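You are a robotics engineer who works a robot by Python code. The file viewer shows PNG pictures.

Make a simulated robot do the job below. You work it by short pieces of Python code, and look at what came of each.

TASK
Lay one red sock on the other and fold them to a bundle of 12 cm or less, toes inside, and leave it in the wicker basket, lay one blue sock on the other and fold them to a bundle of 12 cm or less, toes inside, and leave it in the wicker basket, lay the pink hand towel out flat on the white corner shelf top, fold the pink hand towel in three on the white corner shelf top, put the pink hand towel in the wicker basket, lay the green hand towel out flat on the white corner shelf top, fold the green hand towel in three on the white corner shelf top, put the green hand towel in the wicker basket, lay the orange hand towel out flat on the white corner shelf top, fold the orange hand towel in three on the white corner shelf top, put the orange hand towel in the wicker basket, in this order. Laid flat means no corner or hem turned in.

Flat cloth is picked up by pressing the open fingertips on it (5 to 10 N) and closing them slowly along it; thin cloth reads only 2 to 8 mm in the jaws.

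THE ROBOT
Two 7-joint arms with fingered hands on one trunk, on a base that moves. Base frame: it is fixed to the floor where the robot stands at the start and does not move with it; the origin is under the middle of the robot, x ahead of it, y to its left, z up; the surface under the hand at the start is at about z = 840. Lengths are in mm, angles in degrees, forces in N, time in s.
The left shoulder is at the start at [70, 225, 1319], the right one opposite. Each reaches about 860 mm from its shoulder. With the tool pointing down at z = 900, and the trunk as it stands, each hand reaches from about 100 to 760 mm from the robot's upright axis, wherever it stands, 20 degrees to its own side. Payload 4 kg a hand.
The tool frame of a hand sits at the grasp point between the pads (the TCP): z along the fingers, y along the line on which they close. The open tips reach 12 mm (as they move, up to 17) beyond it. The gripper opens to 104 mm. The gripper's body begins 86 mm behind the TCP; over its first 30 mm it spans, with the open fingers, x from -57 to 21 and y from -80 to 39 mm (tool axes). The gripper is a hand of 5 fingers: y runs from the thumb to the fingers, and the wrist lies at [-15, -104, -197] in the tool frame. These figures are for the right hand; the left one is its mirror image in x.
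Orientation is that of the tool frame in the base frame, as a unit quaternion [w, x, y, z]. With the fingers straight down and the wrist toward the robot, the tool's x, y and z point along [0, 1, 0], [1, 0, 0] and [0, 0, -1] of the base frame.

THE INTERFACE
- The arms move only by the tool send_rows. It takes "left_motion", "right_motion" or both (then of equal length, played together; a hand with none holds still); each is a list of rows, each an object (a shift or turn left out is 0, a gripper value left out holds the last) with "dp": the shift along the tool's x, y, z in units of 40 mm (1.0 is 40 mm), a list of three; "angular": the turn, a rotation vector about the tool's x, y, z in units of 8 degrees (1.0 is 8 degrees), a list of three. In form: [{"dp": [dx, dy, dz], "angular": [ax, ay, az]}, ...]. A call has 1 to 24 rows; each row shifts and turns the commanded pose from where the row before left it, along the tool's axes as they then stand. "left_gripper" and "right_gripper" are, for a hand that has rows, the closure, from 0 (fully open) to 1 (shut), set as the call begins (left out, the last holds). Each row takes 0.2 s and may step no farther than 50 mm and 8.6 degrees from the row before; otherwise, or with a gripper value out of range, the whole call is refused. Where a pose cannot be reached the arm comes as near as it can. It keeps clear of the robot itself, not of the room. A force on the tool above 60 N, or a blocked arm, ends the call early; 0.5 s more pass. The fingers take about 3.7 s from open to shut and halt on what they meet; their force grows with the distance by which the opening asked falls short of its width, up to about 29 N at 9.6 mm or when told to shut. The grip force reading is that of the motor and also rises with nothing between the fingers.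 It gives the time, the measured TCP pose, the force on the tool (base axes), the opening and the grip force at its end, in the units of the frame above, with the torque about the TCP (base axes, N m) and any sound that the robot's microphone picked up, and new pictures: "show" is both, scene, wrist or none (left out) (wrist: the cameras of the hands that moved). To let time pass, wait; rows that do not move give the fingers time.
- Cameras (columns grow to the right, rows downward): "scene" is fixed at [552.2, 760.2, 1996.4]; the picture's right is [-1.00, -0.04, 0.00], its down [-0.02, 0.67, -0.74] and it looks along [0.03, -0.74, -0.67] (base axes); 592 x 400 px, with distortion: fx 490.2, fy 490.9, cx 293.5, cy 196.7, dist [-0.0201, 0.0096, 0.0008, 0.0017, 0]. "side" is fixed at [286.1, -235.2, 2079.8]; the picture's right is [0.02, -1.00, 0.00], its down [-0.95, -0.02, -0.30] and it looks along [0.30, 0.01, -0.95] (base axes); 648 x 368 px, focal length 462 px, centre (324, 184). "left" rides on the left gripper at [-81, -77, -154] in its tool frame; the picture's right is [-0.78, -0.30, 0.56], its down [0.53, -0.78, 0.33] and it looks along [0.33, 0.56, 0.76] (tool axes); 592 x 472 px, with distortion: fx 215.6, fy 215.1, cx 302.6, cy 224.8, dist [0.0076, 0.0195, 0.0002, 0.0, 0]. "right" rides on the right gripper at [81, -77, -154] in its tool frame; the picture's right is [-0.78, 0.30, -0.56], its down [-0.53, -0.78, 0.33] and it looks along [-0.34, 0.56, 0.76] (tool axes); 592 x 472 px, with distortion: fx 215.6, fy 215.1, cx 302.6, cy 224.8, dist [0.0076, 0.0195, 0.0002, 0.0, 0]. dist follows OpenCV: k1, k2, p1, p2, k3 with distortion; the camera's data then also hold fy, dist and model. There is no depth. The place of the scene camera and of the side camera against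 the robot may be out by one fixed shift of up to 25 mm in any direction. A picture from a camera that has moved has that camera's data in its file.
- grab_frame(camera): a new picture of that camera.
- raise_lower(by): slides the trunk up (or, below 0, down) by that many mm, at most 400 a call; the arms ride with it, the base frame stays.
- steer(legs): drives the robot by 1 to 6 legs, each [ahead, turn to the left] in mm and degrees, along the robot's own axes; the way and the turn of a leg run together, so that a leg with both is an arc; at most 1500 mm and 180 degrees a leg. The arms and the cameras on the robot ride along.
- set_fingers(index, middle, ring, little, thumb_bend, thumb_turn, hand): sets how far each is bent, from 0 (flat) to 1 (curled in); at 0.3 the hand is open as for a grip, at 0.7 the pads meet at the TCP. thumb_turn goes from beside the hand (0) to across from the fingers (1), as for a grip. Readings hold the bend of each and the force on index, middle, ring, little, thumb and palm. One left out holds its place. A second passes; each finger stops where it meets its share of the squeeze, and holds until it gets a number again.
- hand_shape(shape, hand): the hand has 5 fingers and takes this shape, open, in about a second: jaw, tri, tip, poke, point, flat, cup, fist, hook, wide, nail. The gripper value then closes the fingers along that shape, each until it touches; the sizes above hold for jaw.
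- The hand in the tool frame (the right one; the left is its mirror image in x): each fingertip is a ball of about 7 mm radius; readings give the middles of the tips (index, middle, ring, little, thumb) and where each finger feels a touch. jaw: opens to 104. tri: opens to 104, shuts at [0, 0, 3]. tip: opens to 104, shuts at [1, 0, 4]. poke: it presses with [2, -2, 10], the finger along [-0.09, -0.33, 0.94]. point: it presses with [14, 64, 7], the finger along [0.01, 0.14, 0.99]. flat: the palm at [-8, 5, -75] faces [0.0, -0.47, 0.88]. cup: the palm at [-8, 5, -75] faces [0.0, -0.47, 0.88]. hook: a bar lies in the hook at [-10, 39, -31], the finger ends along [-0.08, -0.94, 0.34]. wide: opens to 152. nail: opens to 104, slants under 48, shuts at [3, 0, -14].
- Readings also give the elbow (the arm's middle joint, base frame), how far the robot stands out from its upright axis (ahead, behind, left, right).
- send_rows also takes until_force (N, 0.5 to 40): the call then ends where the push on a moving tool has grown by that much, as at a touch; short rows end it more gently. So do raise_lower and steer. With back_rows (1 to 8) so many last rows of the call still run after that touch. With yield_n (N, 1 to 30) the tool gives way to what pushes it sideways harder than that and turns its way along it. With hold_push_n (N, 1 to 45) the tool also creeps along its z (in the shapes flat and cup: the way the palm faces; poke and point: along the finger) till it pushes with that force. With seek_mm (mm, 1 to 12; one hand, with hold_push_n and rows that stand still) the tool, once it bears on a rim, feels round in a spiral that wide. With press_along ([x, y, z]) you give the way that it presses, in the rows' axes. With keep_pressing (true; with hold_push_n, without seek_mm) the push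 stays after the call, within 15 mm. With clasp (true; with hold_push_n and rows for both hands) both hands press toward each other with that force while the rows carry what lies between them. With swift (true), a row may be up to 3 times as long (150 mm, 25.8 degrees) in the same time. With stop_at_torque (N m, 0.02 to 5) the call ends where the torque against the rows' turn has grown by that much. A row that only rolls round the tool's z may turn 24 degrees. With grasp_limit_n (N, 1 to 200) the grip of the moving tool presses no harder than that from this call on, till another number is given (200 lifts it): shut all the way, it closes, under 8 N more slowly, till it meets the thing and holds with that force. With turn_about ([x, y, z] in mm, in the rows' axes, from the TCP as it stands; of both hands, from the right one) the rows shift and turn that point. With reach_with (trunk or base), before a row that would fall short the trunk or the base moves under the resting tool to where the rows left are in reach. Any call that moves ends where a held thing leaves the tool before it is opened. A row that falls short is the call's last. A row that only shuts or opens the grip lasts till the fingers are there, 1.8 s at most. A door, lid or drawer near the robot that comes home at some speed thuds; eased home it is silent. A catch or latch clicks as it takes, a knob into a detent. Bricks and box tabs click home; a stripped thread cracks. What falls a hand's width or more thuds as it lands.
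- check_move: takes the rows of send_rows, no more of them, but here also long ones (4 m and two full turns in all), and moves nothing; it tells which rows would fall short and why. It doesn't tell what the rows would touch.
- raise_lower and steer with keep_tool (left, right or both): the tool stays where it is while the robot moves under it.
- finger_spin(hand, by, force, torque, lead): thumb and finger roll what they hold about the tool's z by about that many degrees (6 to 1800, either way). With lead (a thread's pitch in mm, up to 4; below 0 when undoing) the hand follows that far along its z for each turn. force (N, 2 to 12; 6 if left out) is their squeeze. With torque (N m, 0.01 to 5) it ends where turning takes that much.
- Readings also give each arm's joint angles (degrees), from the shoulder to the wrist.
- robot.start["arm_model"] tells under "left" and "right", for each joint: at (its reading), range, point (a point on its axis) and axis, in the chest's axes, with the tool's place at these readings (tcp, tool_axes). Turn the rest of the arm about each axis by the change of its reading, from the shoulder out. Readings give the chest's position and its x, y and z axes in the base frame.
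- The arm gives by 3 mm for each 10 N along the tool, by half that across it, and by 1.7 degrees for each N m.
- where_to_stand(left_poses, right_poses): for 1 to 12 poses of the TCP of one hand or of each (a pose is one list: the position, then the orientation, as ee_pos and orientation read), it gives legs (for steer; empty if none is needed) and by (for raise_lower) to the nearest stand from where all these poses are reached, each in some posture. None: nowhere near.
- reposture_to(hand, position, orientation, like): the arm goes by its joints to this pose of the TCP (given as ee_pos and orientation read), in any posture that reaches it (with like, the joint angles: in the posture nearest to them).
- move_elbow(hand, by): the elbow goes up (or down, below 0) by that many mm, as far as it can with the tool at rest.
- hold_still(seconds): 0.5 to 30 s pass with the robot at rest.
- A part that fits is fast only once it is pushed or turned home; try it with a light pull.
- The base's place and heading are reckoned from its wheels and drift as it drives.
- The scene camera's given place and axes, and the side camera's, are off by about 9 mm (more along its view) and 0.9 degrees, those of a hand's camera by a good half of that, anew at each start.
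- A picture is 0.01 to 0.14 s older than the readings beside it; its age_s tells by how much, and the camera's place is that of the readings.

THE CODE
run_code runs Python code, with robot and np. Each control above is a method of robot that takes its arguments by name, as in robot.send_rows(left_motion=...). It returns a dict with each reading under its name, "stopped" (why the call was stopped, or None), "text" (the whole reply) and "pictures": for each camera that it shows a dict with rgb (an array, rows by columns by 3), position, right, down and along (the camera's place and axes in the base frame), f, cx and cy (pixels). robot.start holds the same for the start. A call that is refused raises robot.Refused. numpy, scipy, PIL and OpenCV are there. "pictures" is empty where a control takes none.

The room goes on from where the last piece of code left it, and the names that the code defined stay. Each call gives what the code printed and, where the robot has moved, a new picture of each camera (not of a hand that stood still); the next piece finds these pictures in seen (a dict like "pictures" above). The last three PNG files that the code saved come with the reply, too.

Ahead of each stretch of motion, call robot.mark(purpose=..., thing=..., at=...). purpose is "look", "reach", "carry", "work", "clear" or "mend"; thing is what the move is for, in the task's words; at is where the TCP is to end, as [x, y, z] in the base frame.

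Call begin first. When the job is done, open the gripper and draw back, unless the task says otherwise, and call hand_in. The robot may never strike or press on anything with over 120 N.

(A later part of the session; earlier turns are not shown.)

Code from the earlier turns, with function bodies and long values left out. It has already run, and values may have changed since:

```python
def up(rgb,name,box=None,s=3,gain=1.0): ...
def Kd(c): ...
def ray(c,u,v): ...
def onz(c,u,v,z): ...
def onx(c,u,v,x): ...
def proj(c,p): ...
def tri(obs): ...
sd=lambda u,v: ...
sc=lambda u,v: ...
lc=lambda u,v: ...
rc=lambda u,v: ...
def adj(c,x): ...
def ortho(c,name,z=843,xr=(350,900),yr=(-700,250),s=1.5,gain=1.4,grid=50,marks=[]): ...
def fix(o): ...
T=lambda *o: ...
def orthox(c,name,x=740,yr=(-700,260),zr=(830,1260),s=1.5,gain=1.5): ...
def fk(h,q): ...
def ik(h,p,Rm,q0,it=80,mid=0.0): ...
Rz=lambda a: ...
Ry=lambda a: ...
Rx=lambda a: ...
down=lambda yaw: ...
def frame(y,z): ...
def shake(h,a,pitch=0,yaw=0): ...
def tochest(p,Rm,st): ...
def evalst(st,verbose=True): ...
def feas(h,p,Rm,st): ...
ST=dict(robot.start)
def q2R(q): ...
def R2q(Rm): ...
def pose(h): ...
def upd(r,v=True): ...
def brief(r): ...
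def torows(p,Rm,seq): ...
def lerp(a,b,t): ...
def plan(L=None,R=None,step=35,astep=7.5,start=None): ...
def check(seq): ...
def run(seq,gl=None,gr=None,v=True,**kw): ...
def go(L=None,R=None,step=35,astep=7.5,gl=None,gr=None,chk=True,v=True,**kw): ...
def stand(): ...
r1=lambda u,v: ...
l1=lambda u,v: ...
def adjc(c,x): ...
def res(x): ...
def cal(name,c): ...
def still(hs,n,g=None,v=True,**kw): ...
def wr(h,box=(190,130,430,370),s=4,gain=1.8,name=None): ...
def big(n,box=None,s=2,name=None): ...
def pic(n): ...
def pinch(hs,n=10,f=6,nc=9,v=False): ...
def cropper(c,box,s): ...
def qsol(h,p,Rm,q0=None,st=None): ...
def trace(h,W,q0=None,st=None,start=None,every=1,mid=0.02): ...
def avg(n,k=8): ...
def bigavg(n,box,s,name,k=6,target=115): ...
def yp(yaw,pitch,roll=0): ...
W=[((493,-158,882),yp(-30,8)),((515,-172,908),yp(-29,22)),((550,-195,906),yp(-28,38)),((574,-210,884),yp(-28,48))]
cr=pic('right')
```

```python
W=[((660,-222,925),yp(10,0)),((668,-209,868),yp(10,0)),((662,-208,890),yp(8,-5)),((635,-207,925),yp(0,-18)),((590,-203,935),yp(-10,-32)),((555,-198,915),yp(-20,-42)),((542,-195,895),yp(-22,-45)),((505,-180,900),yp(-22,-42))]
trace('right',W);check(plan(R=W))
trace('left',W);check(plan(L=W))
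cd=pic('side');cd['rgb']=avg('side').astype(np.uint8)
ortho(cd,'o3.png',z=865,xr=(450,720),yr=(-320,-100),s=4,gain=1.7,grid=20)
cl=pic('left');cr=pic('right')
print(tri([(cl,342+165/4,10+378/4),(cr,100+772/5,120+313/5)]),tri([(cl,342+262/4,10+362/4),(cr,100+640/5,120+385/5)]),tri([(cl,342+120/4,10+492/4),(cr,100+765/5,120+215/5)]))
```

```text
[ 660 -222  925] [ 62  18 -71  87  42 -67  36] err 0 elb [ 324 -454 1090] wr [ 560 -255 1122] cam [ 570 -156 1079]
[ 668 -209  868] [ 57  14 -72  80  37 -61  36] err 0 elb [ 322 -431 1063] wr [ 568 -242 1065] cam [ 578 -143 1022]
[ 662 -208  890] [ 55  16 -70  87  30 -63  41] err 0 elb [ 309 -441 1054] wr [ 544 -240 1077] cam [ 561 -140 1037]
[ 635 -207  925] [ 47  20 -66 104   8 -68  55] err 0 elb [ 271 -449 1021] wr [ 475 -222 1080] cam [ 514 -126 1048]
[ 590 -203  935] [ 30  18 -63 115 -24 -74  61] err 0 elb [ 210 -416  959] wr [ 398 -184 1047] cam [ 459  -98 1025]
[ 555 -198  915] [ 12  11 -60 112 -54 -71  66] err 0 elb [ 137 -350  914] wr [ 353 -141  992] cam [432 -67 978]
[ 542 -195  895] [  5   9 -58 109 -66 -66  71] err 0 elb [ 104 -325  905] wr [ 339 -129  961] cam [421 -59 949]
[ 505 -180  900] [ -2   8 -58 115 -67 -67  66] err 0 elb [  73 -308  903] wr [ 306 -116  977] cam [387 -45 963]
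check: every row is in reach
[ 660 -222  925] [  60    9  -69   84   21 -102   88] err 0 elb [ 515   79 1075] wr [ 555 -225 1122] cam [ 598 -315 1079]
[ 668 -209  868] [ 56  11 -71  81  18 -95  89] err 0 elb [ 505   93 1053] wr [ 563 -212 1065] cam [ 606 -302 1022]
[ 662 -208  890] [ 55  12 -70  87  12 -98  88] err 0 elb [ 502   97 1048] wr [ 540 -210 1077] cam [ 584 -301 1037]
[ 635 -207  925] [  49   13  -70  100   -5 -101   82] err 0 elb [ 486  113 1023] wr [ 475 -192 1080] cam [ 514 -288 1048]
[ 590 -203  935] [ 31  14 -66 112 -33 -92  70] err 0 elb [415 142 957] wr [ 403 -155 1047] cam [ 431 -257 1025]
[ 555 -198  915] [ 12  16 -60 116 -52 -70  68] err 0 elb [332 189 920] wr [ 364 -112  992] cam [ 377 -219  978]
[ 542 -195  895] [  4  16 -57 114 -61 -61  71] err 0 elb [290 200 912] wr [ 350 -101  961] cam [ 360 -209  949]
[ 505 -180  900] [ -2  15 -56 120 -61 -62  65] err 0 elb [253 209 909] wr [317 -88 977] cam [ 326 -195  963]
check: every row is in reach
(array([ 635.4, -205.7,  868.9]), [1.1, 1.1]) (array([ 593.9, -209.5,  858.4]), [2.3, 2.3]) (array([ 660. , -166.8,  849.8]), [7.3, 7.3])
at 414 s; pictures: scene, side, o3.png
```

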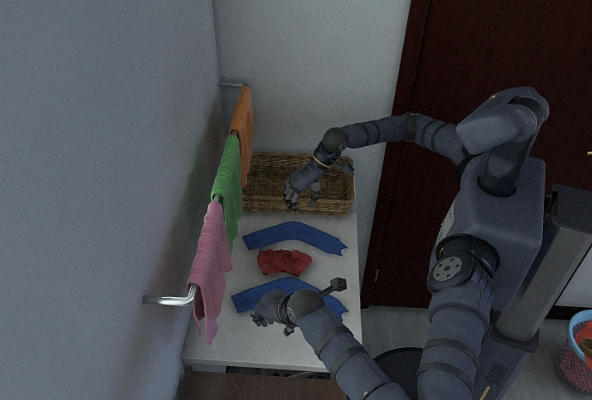

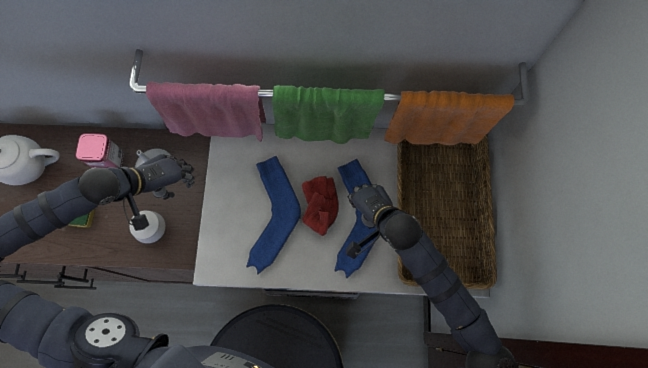

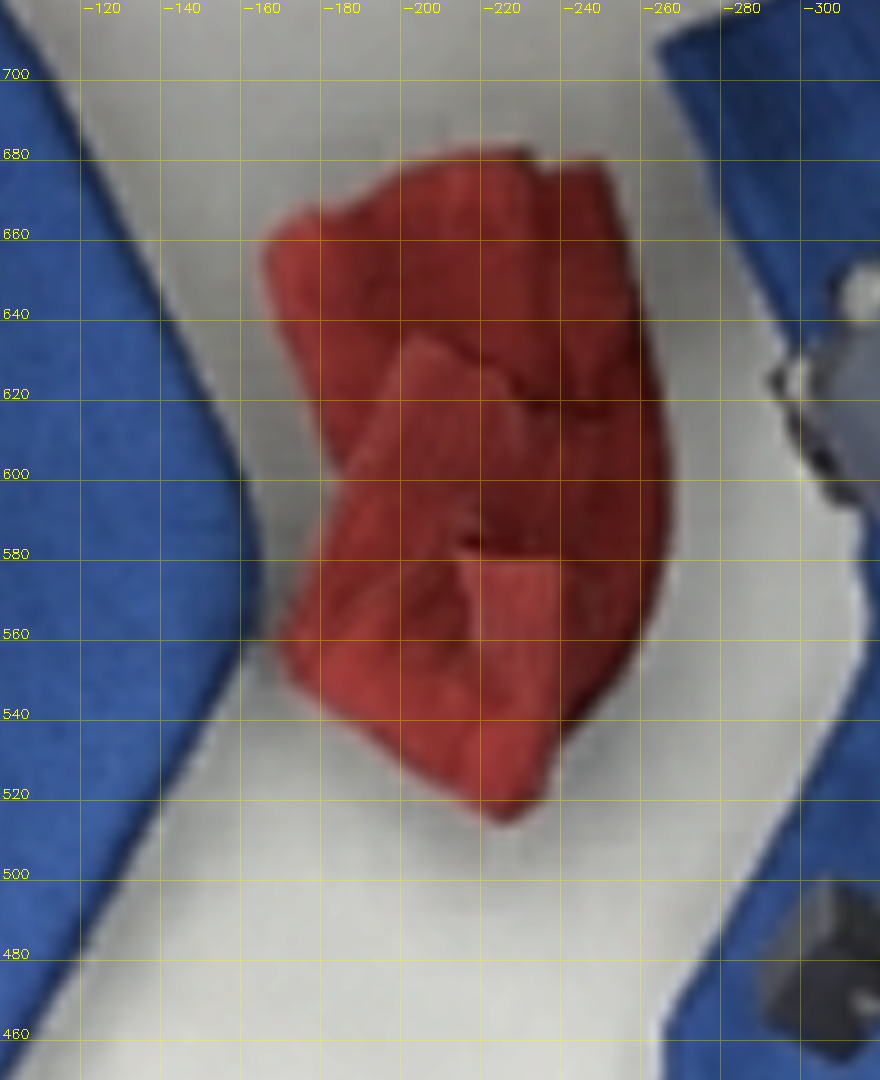

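```python
robot.mark(purpose='work',thing='red socks',at=[669,-211,856])
W=[((645,-232,935),yp(12,0)),((668,-211,900),yp(8,0)),((669,-211,872),yp(8,0))]
r=go(R=W,step=[30,16,10],gr=.67,v=False)
r=pinch(['right'],n=9,f=7,nc=9,v=True)
wr('right',(170,150,400,380),4);bigavg('left',(322,10,572,170),4,'left.png',target=105,k=2)
```

```text
check: every row is in reach
pressed [([669.5, -209.7, 856.5], [-2.5, -0.8, 8.3])]
t 422.5 stopped: None | base [90.2, -46.1, -19.6] chest z 1231.5
  left [ 589.3  120.7 1030.7] z [0.0, 0.0, -1.0] y [0.65, -0.76, 0.0] F [1.8, 1.8, -1.4] gap 31.8 gF 0.2 ff [0.0, 0.1, 0.0, 0.0, 0.1, 0.1]
     q [46.5, 94.1, -48.9, 129.9, 85.6, -49.8, 8.5] elb [346.0, 456.0, 1247.0]
  right [ 669.4 -209.3  856.4] z [0.0, 0.0, -1.0] y [0.99, 0.14, 0.0] F [-4.1, -0.1, 7.1] gap 0.0 gF 28.9 ff [0.1, 0.1, 0.0, 0.0, 0.1, 0.0]
     q [56.5, 13.8, -72.4, 79.0, 35.1, -60.6, 37.7] elb [322.0, -427.0, 1057.0]
   ["right joints allow a turn about the tool's z of: [90.0, -80.0]"]
shut [([5.4, 1.3, 4.6], [-11.9, 0.0, 3.8], [-0.1, -13.0, 3.3])]
at 423 s; pictures: scene, right, side, right.png, left.png
```

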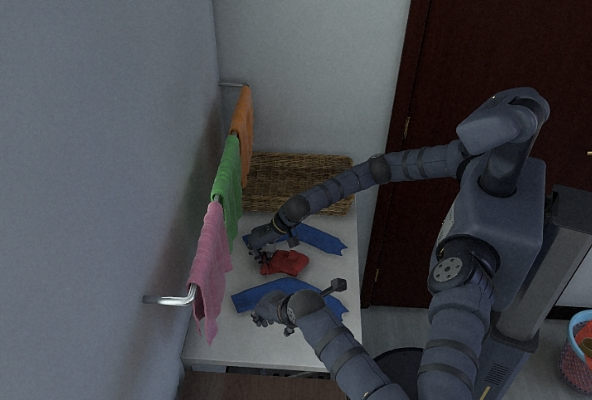

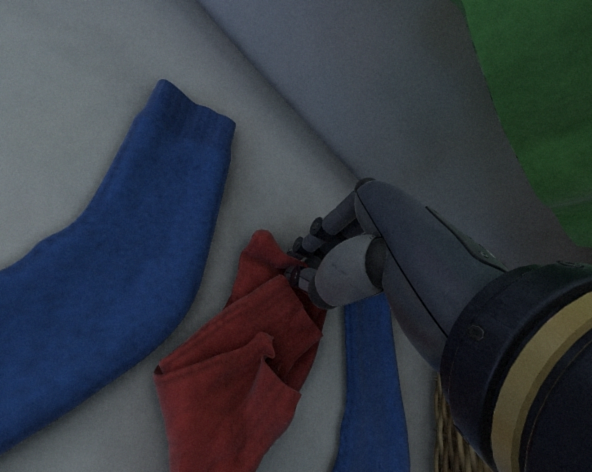

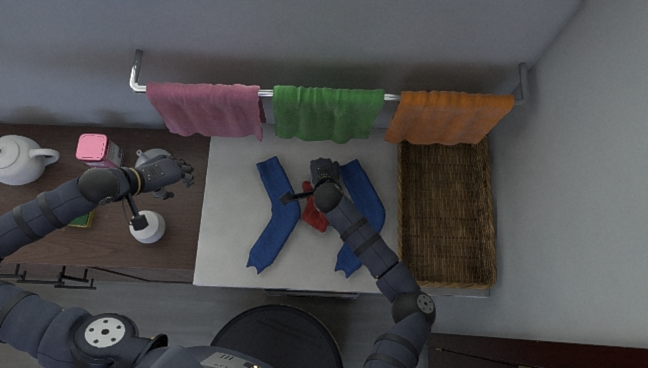

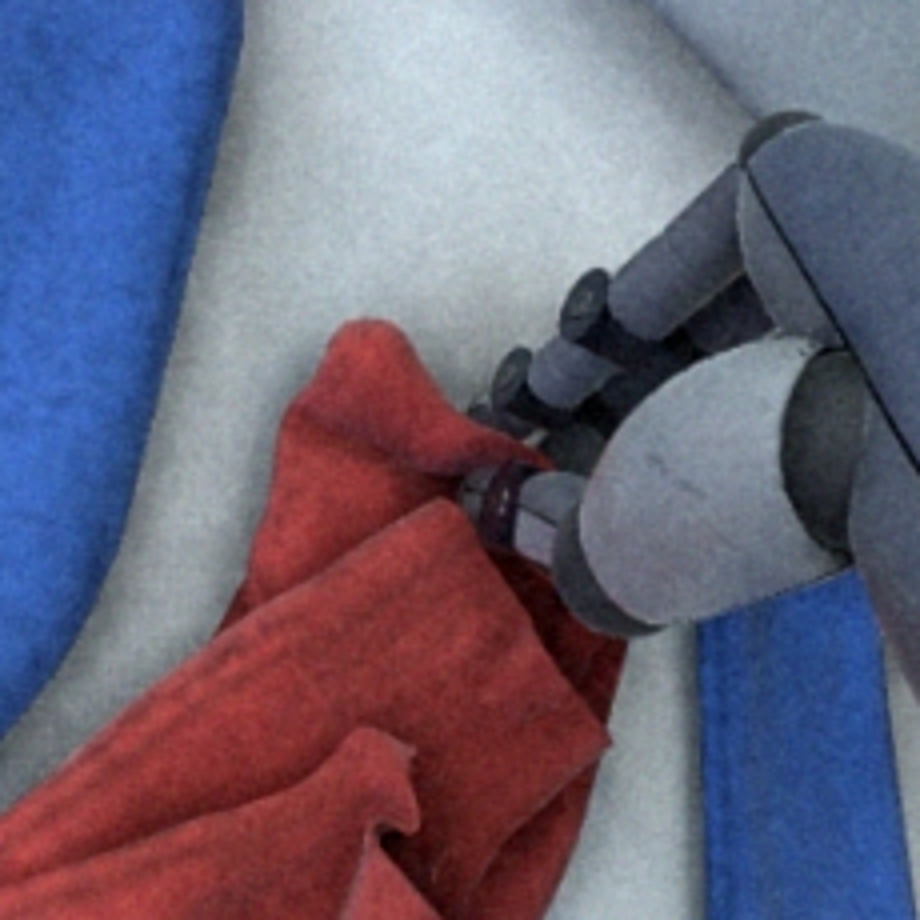

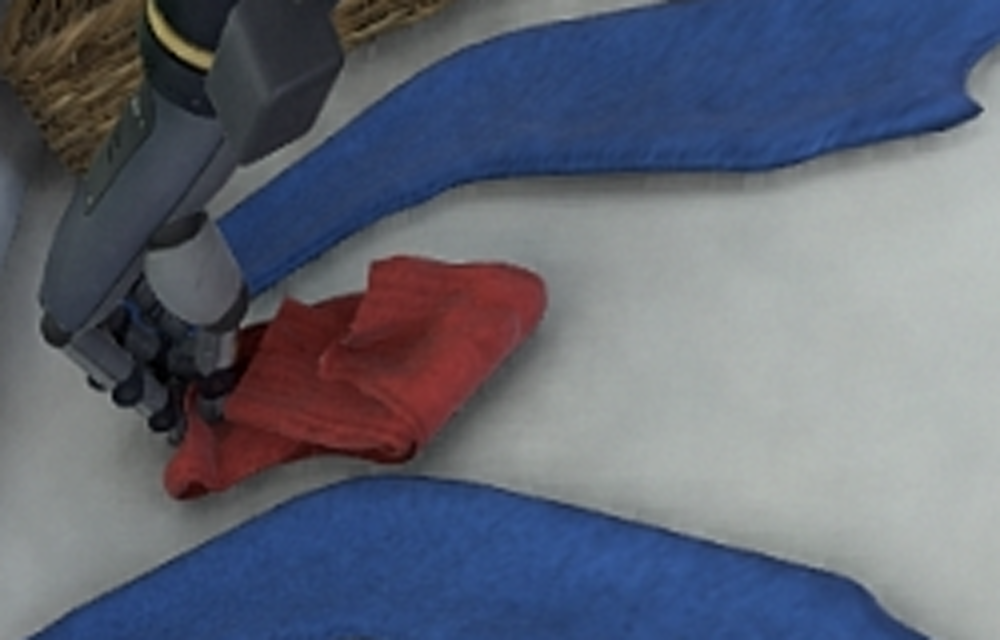

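```python
robot.mark(purpose='work',thing='red socks',at=[560,-200,897])
W=[((663,-209,884),yp(6,-6)),((640,-208,910),yp(0,-18)),((605,-206,920),yp(-10,-32)),((575,-202,912),yp(-18,-42)),((560,-199,900),yp(-22,-47))]
r=go(R=W,step=11,astep=6)
wr('right',(130,150,400,420),3.5);bigavg('left',(342,10,592,170),4,'left.png',target=105,k=2);bigavg('scene',(240,225,360,300),9,'scene.png',target=105,k=2)
```

```text
check: every row is in reach
t 426.2 stopped: None | base [90.2, -46.1, -19.6] chest z 1231.5
  left [ 590.3  120.4 1030.2] z [-0.0, 0.0, -1.0] y [0.65, -0.76, -0.0] F [0.5, 2.7, -0.8] gap 31.8 gF 0.0 ff [0.0, 0.1, 0.0, 0.0, 0.0, 0.1]
     q [46.5, 94.1, -48.9, 129.9, 85.6, -49.8, 8.5] elb [346.0, 456.0, 1247.0]
  right [ 559.7 -200.   895.2] z [0.68, -0.27, -0.69] y [0.63, -0.26, 0.73] F [1.6, -1.7, 0.2] gap 0.0 gF 28.9 ff [0.0, 0.0, 0.0, 0.0, 0.0, 0.0]
     q [28.3, 17.1, -80.9, 106.7, -52.7, -85.2, 85.7] elb [203.0, -404.0, 950.0]
   ["right joints allow a turn about the tool's z of: [60.0, -150.0]"]
at 426 s; pictures: scene, right, side, right.png, left.png, scene.png
```

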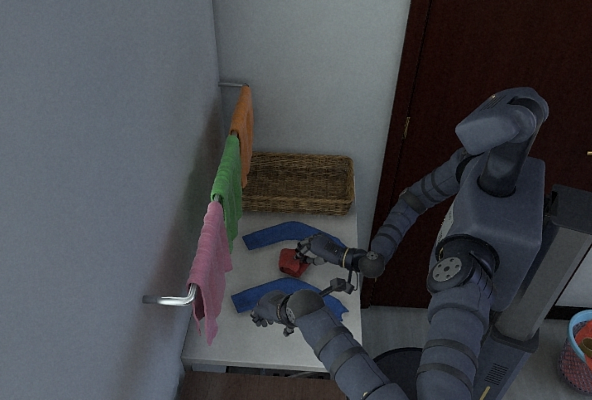

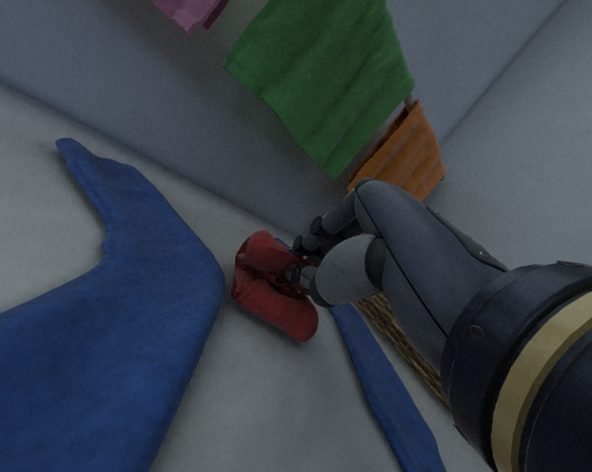

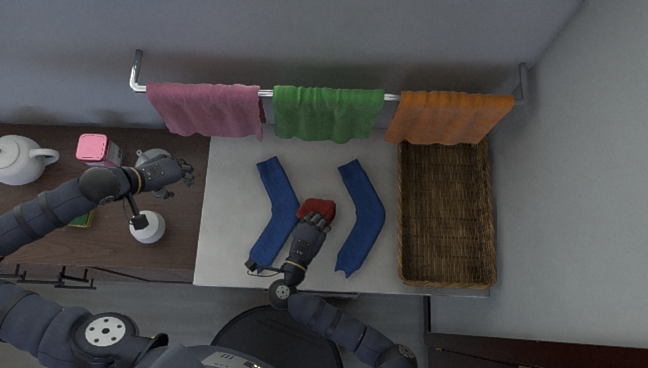

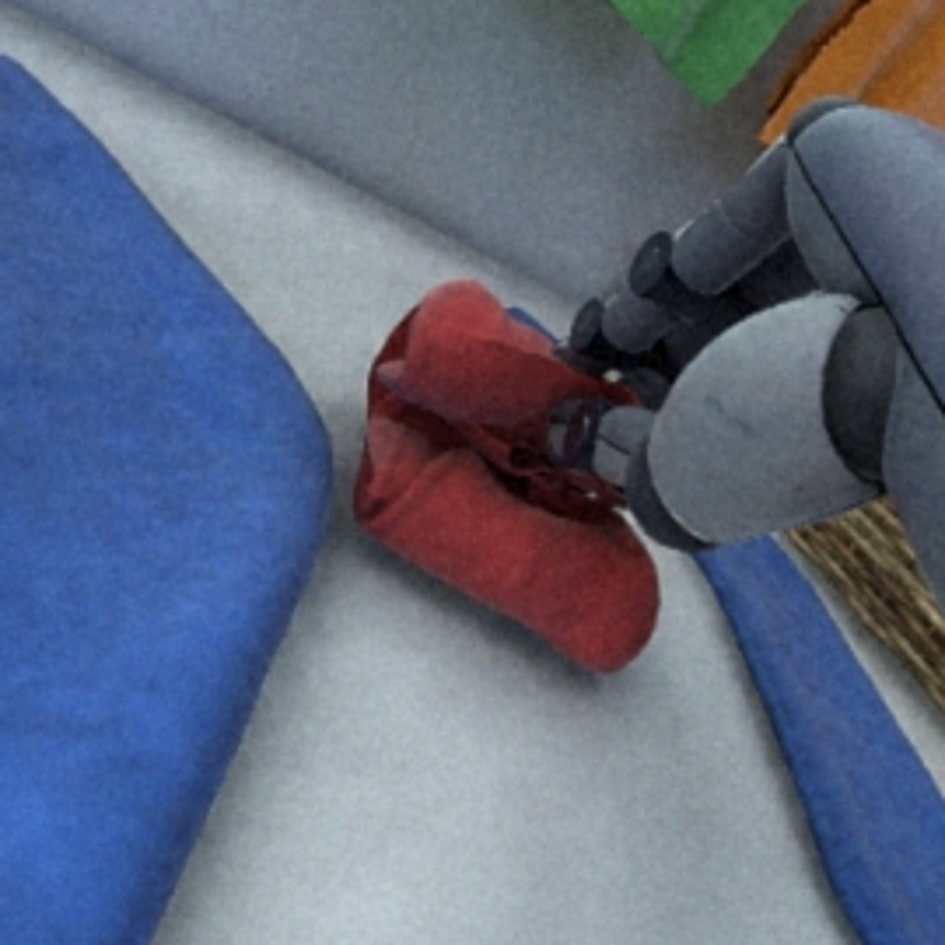

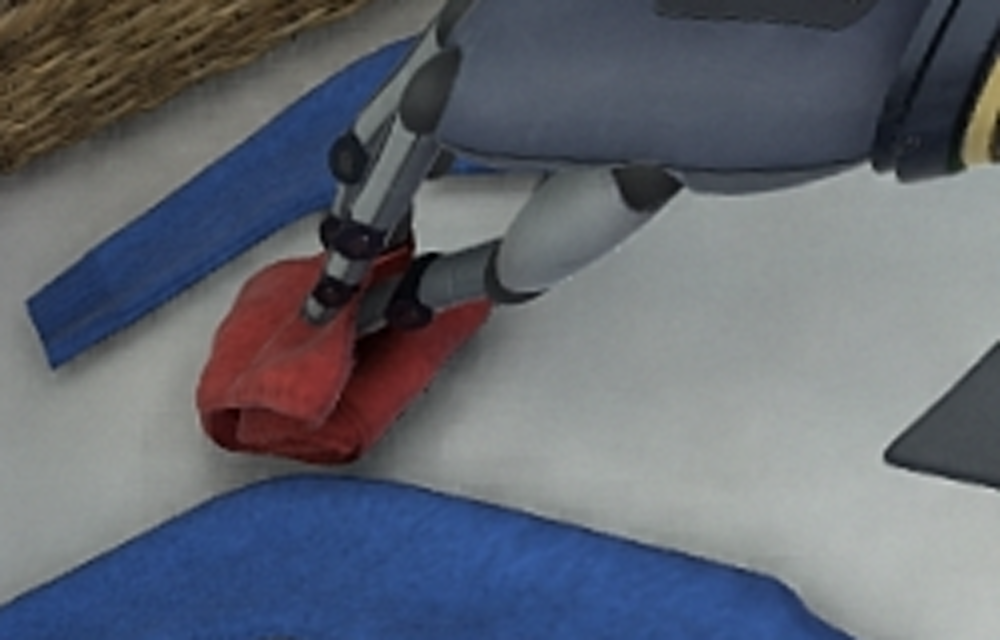

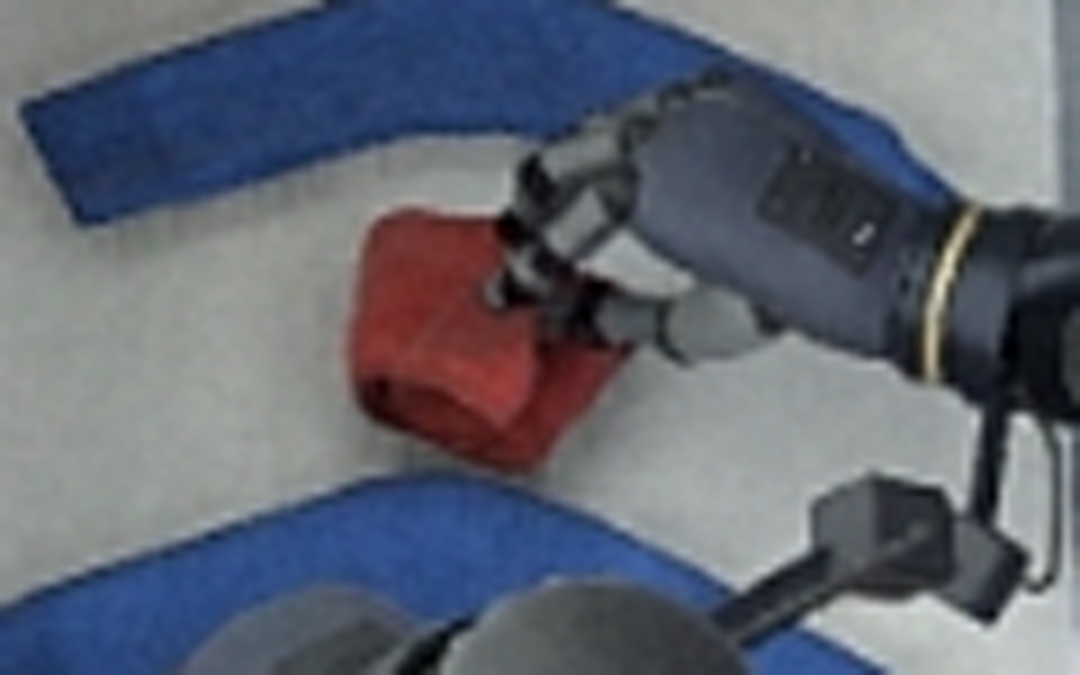

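```python
r=go(R=[((545,-195,888),yp(-25,-47))],step=7,v=False)
robot.mark(purpose='clear',thing='red socks',at=[520,-270,965])
r=go(R=[((546,-195,894),None)],step=2,gr=.76,v=False)
r=go(R=[((518,-183,900),None),((495,-185,930),yp(-15,-35)),((520,-265,965),yp(20,-5))],step=[8,16,28])
cd=pic('side');cr=pic('right');cs=pic('scene');cl=pic('left');cd['rgb']=avg('side',4).astype(np.uint8)
ortho(cd,'o3.png',z=870,xr=(450,720),yr=(-320,-100),s=4,gain=1.7,grid=20)
bigavg('left',(342,10,592,170),4,'left.png',target=105,k=2);bigavg('right',(130,130,360,290),5,'right.png',target=95,k=2)
```

```text
check: every row is in reach
check: every row is in reach
check: every row is in reach
t 432.6 stopped: None | base [90.2, -46.1, -19.6] chest z 1231.1
  left [ 590.3  120.4 1030.3] z [-0.0, 0.0, -1.0] y [0.65, -0.76, -0.0] F [-0.2, 2.7, 0.2] gap 31.8 gF 0.0 ff [0.0, 0.0, 0.0, 0.0, 0.0, 0.0]
     q [46.6, 94.2, -48.9, 129.9, 85.6, -49.8, 8.5] elb [346.0, 456.0, 1247.0]
  right [ 519.3 -265.7  965.6] z [0.09, 0.02, -1.0] y [0.93, 0.35, 0.09] F [-2.6, 0.0, 0.1] gap 27.0 gF 0.1 ff [0.0, 0.0, 0.1, 0.1, 0.0, 0.1]
     q [54.0, 43.3, -64.2, 123.5, 45.1, -67.4, 33.9] elb [209.0, -549.0, 1090.0]
   ["right joints allow a turn about the tool's z of: [60.0, -210.0]"]
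at 433 s; pictures: scene, right, side, o3.png, left.png, right.png
```

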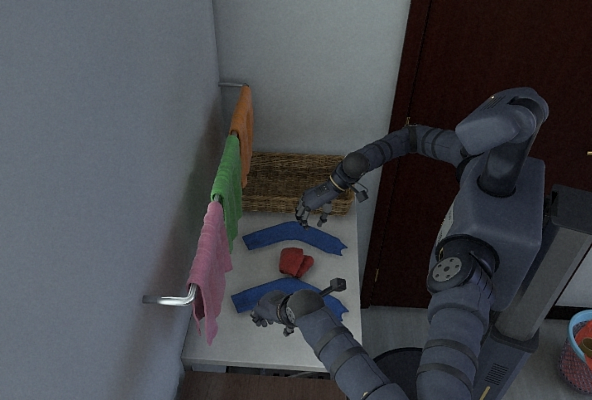

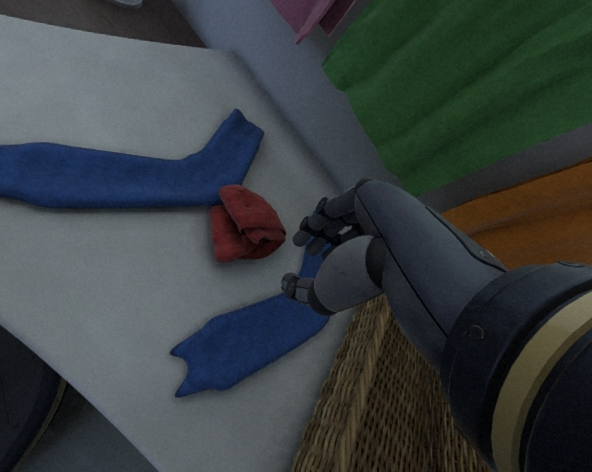

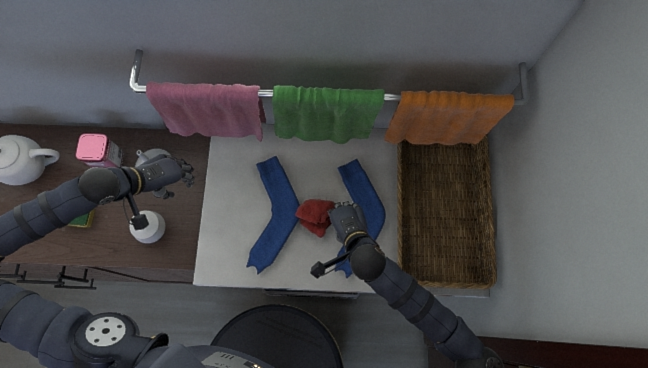

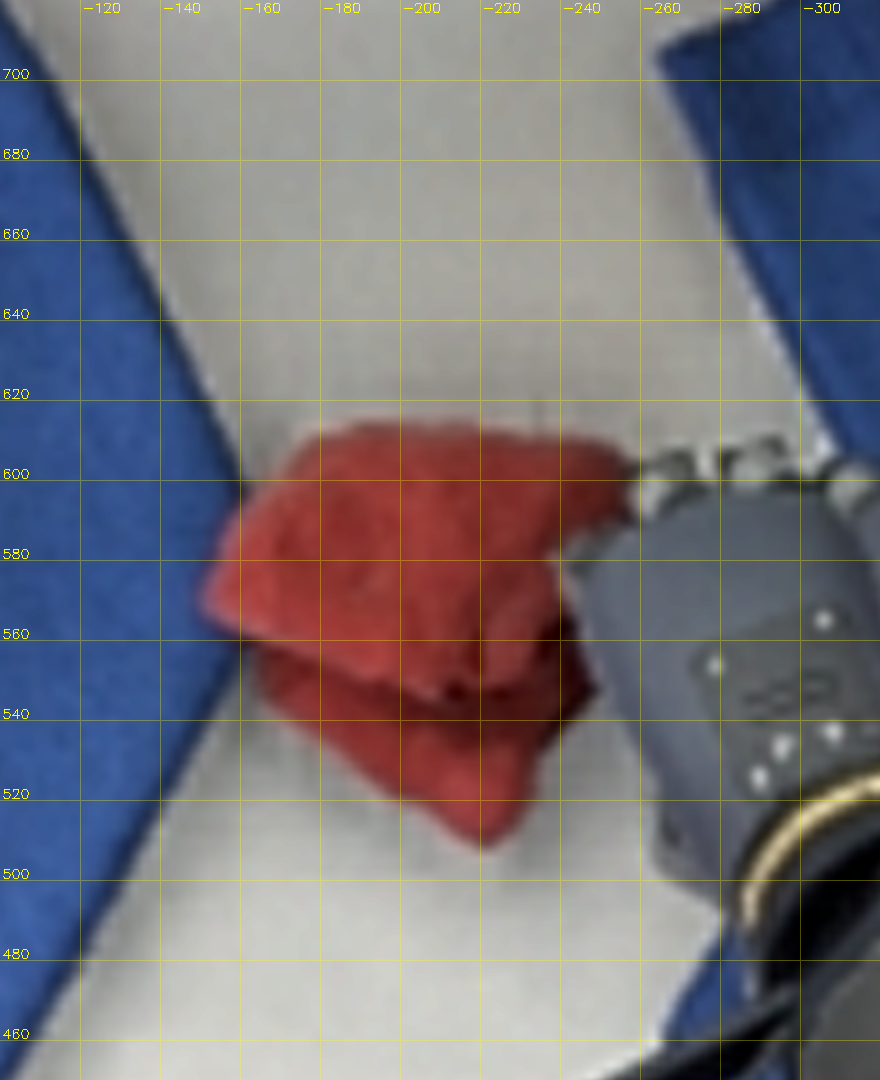

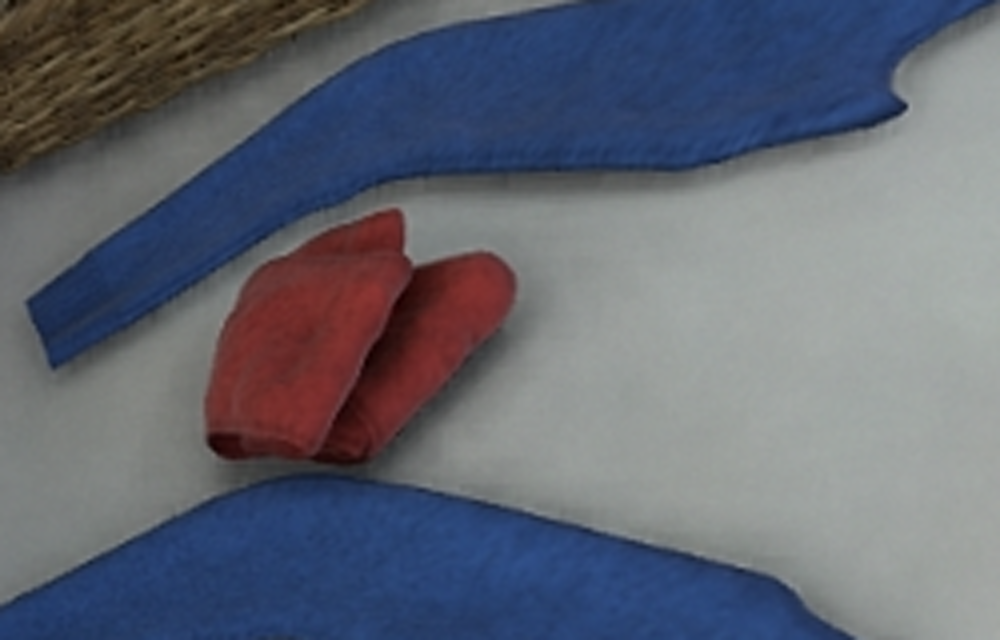

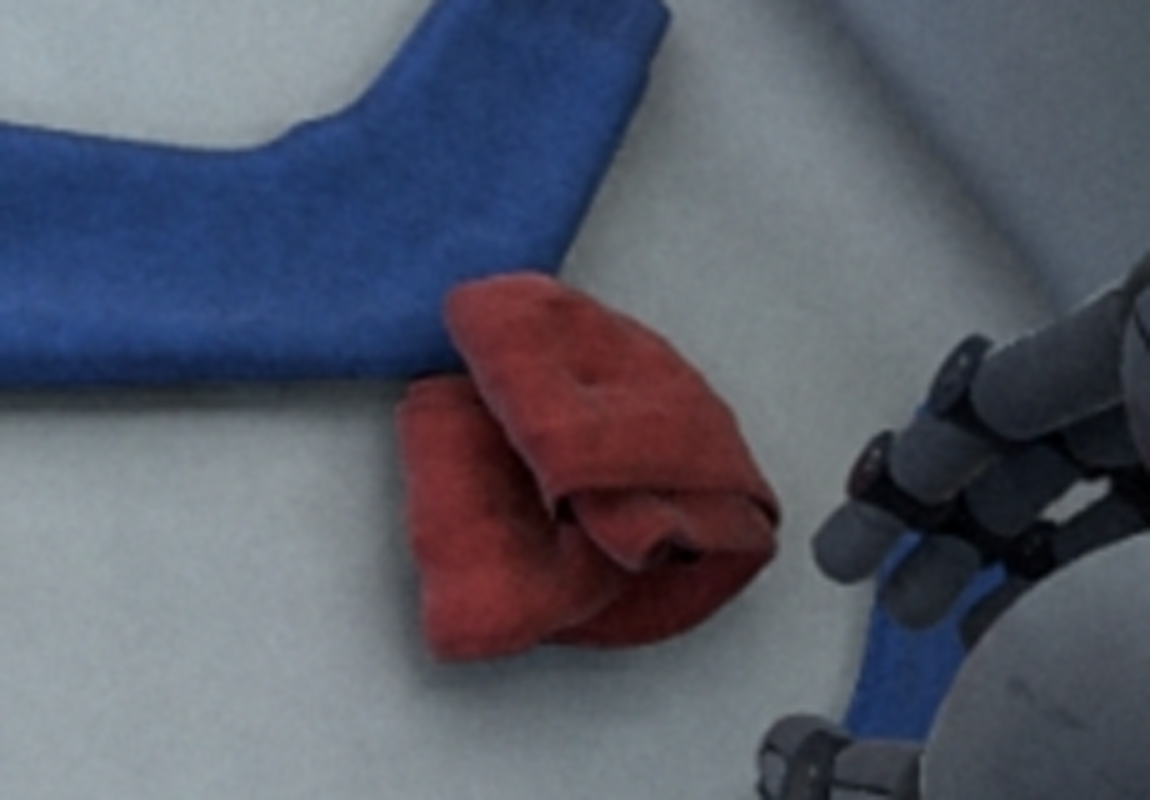

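```python
robot.mark(purpose='reach',thing='red sock bundle',at=[544,-204,865])
Rc_=yp(-10,-25)
W=[((520,-210,935),yp(-5,-20)),((534,-202,900),Rc_),((541,-203,873),Rc_)]
trace('right',W)
r=go(R=W,step=[25,14,8],gr=.46,v=True)
wr('right',(170,150,400,380),4);bigavg('left',(342,10,592,170),4,'left.png',target=105,k=2)
```

```text
[ 520 -210  935] [ 36  27 -68 128  -5 -84  62] err 0 elb [ 209 -469  991] wr [ 354 -211 1085] cam [ 403 -118 1053]
[ 534 -202  900] [ 22  20 -63 121 -22 -78  59] err 0 elb [ 169 -416  943] wr [ 357 -186 1035] cam [ 415  -99 1007]
[ 541 -203  873] [ 15  17 -57 116 -26 -70  55] err 0 elb [ 143 -390  925] wr [ 364 -187 1008] cam [ 422 -100  980]
check: every row is in reach
t 435.2 stopped: None | base [90.2, -46.1, -19.6] chest z 1231.0
  left [ 590.4  120.3 1030.2] z [-0.0, 0.0, -1.0] y [0.65, -0.76, -0.0] F [-0.9, 2.3, -0.2] gap 31.8 gF 0.1 ff [0.0, 0.0, 0.1, 0.0, 0.1, 0.1]
     q [46.6, 94.2, -48.9, 129.9, 85.7, -49.8, 8.5] elb [346.0, 456.0, 1247.0]
  right [ 541.7 -201.8  873.1] z [0.42, -0.07, -0.91] y [0.89, -0.16, 0.42] F [-2.4, -3.5, 0.1] gap 55.4 gF 0.1 ff [0.0, 0.1, 0.0, 0.0, 0.0, 0.0]
     q [32.9, 24.9, -75.8, 116.7, -20.2, -77.9, 73.2] elb [204.1, -450.0, 976.0]
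   ["right joints allow a turn about the tool's z of: [70.0, -100.0]"]
at 437 s; pictures: scene, right, side, right.png, left.png
```

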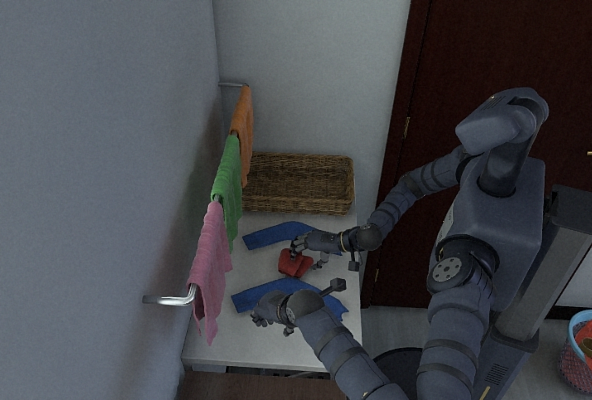

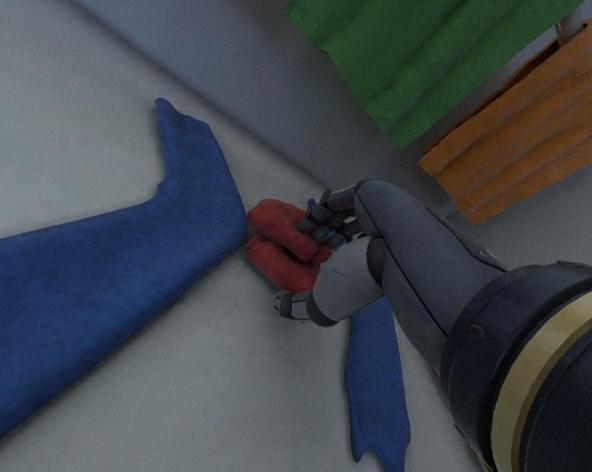

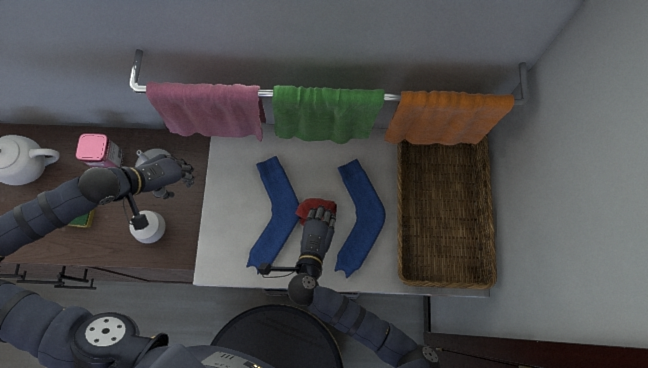

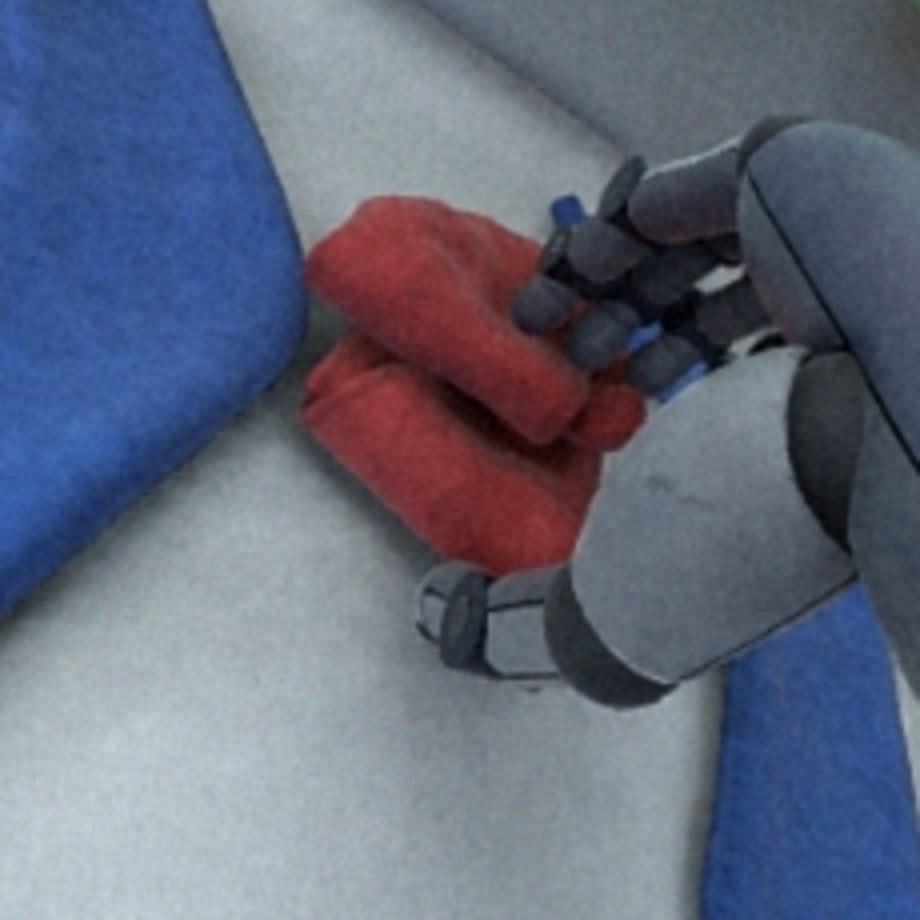

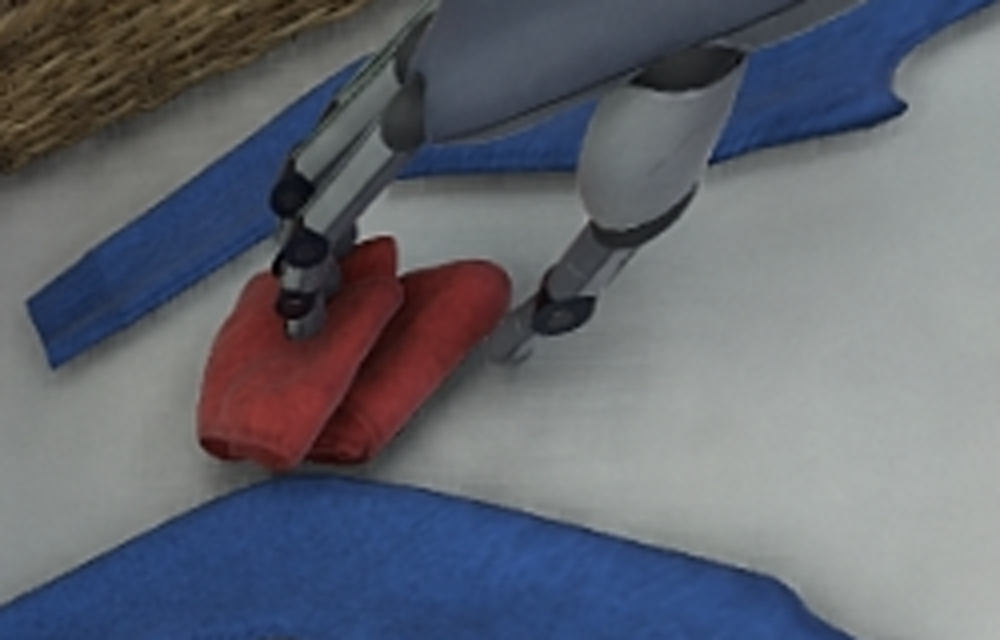

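```python
r=go(R=[((546,-203,866),Rc_),((554,-204,865),Rc_)],step=6,v=False)
r=still(['right'],4,None,v=False,hold_push_n=4)
r=still(['right'],10,1.0,hold_push_n=4);print(ST['right_fingertips'])
wr('right',(170,150,400,380),4);bigavg('left',(342,10,592,170),4,'left.png',target=105,k=2)
```

```text
check: every row is in reach
t 446.6 stopped: None | base [90.2, -46.1, -19.6] chest z 1231.0
  left [ 590.   120.6 1030.4] z [-0.0, 0.0, -1.0] y [0.65, -0.76, -0.0] F [-1.3, 2.8, 0.1] gap 31.8 gF 0.2 ff [0.0, 0.0, 0.0, 0.0, 0.1, 0.0]
     q [46.6, 94.2, -48.9, 129.9, 85.7, -49.8, 8.5] elb [346.0, 456.0, 1247.0]
  right [ 555.7 -203.7  864.1] z [0.42, -0.08, -0.9] y [0.89, -0.16, 0.43] F [1.2, -1.4, 6.5] gap 0.0 gF 28.7 ff [0.1, 0.0, 0.0, 0.1, 0.1, 0.0]
     q [34.0, 24.3, -76.3, 113.1, -20.4, -75.3, 74.4] elb [210.0, -449.0, 978.0]
   ["right joints allow a turn about the tool's z of: [70.0, -100.0]"]
[[6.4, 12.1, 6.3], [-12.5, 11.1, 6.0], [-28.1, 1.9, 0.4], [-43.4, 2.6, -12.6], [-0.5, -9.6, 2.3]]
at 447 s; pictures: scene, right, side, right.png, left.png
```

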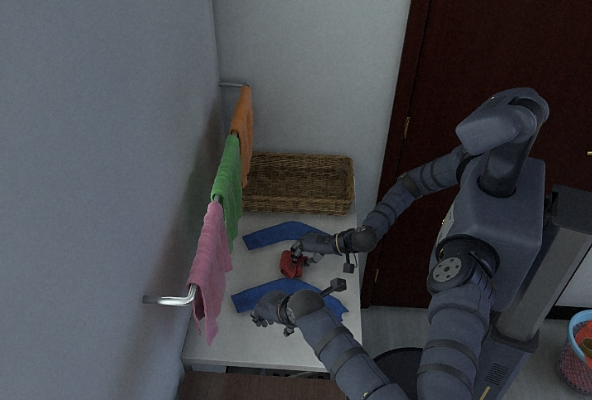

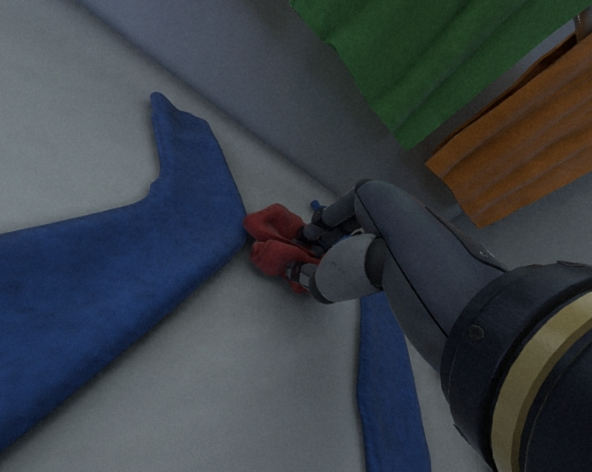

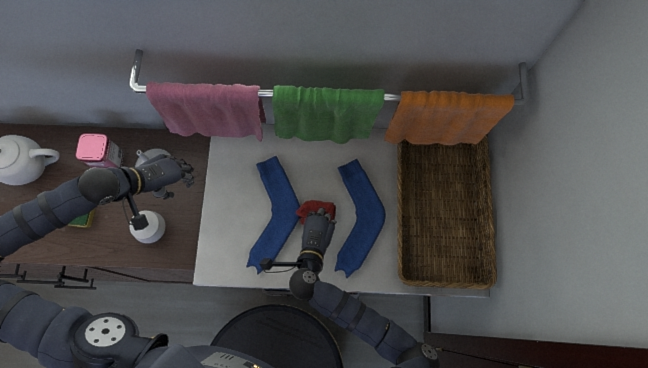

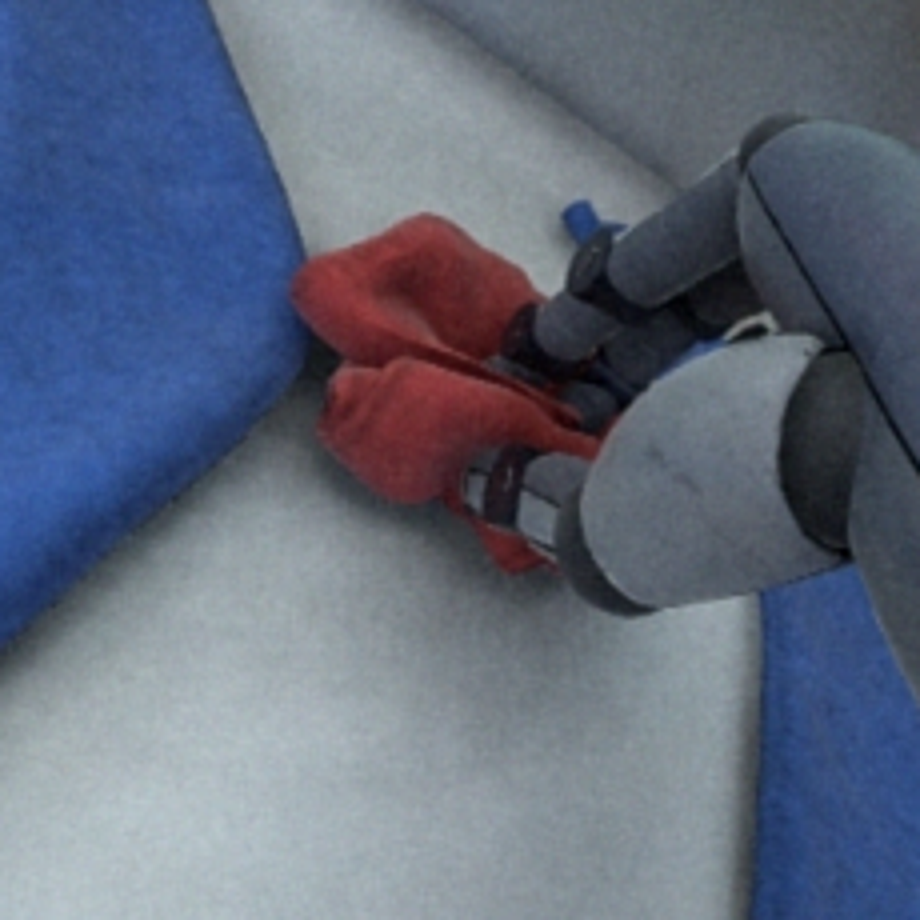

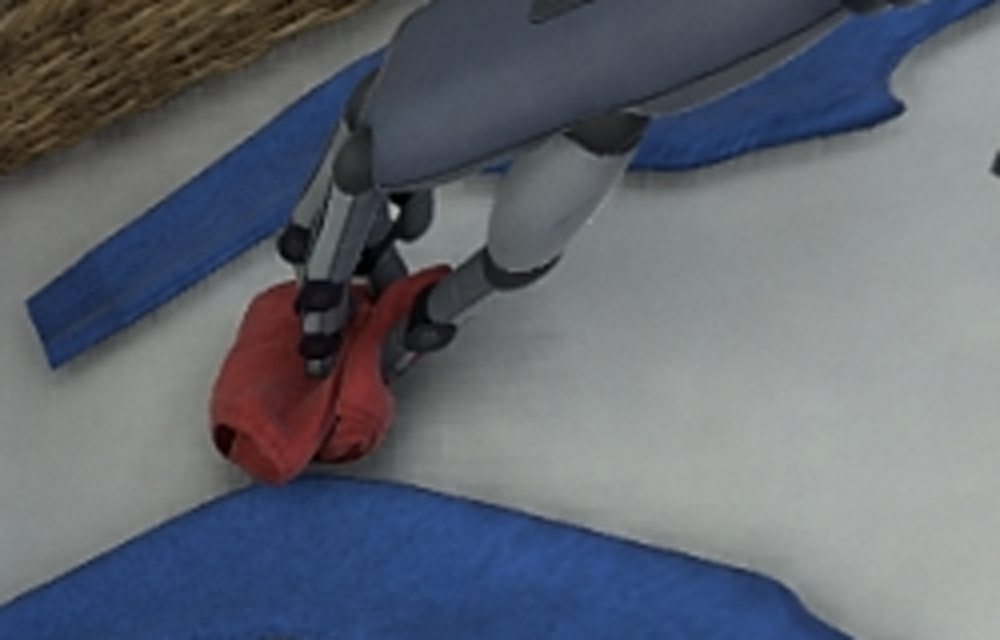

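```python
robot.mark(purpose='carry',thing='red sock bundle',at=[690,-580,925])
W=[((556,-205,890),yp(-10,-28)),((570,-240,965),yp(-10,-35)),((610,-420,1005),yp(-10,-38)),((650,-560,975),yp(-10,-38)),((695,-585,925),yp(-10,-38))]
trace('right',W+[((725,-590,882),yp(-10,-36)),((740,-592,876),yp(-10,-33))])
r=go(R=W[:2],step=[10,25])
wr('right',(170,150,400,380),4);bigavg('left',(342,0,592,160),4,'left.png',target=105,k=2)
```

```text
[ 556 -205  890] [ 23  20 -63 116 -25 -72  62] err 0 elb [ 173 -416  944] wr [ 372 -188 1015] cam [ 432 -101  990]
[ 570 -240  965] [ 22  20 -53 123 -24 -70  52] err 0 elb [ 167 -418  943] wr [ 372 -220 1067] cam [ 435 -134 1047]
[ 610 -420 1005] [ 27  41 -36 116   1 -49  49] err 0 elb [ 134 -521 1009] wr [ 407 -399 1096] cam [ 471 -313 1079]
[ 650 -560  975] [ 35  48 -38  91  19 -25  40] err 0 elb [ 137 -554 1053] wr [ 447 -539 1066] cam [ 511 -453 1049]
[ 695 -585  925] [ 41  41 -44  71  22 -14  33] err 0 elb [ 184 -535 1046] wr [ 492 -564 1016] cam [ 556 -478  999]
[ 725 -590  882] [ 48  34 -53  55  28  -6  30] err 0 elb [ 227 -518 1053] wr [ 526 -570  980] cam [ 589 -484  961]
[ 740 -592  876] [ 56  33 -65  48  37  -5  29] err 0 elb [ 254 -516 1076] wr [ 546 -573  985] cam [ 608 -486  963]
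check: every row is in reach
t 448.6 stopped: None | base [90.2, -46.1, -19.6] chest z 1231.4
  left [ 590.3  120.2 1030.4] z [-0.0, 0.0, -1.0] y [0.65, -0.76, -0.0] F [-0.4, 3.3, -0.9] gap 31.8 gF 0.0 ff [0.1, 0.0, 0.0, 0.0, 0.0, 0.1]
     q [46.5, 94.2, -48.9, 129.9, 85.6, -49.8, 8.5] elb [346.0, 456.0, 1247.0]
  right [ 570.1 -241.1  962.4] z [0.56, -0.1, -0.82] y [0.81, -0.14, 0.57] F [-2.3, -1.9, -1.9] gap 0.0 gF 28.5 ff [0.0, 0.1, 0.1, 0.1, 0.1, 0.0]
     q [39.5, 29.9, -71.8, 123.5, -19.2, -77.6, 71.2] elb [215.0, -483.0, 1007.0]
   ["right joints allow a turn about the tool's z of: [80.0, -100.0]"]
at 449 s; pictures: scene, right, side, right.png, left.png
```

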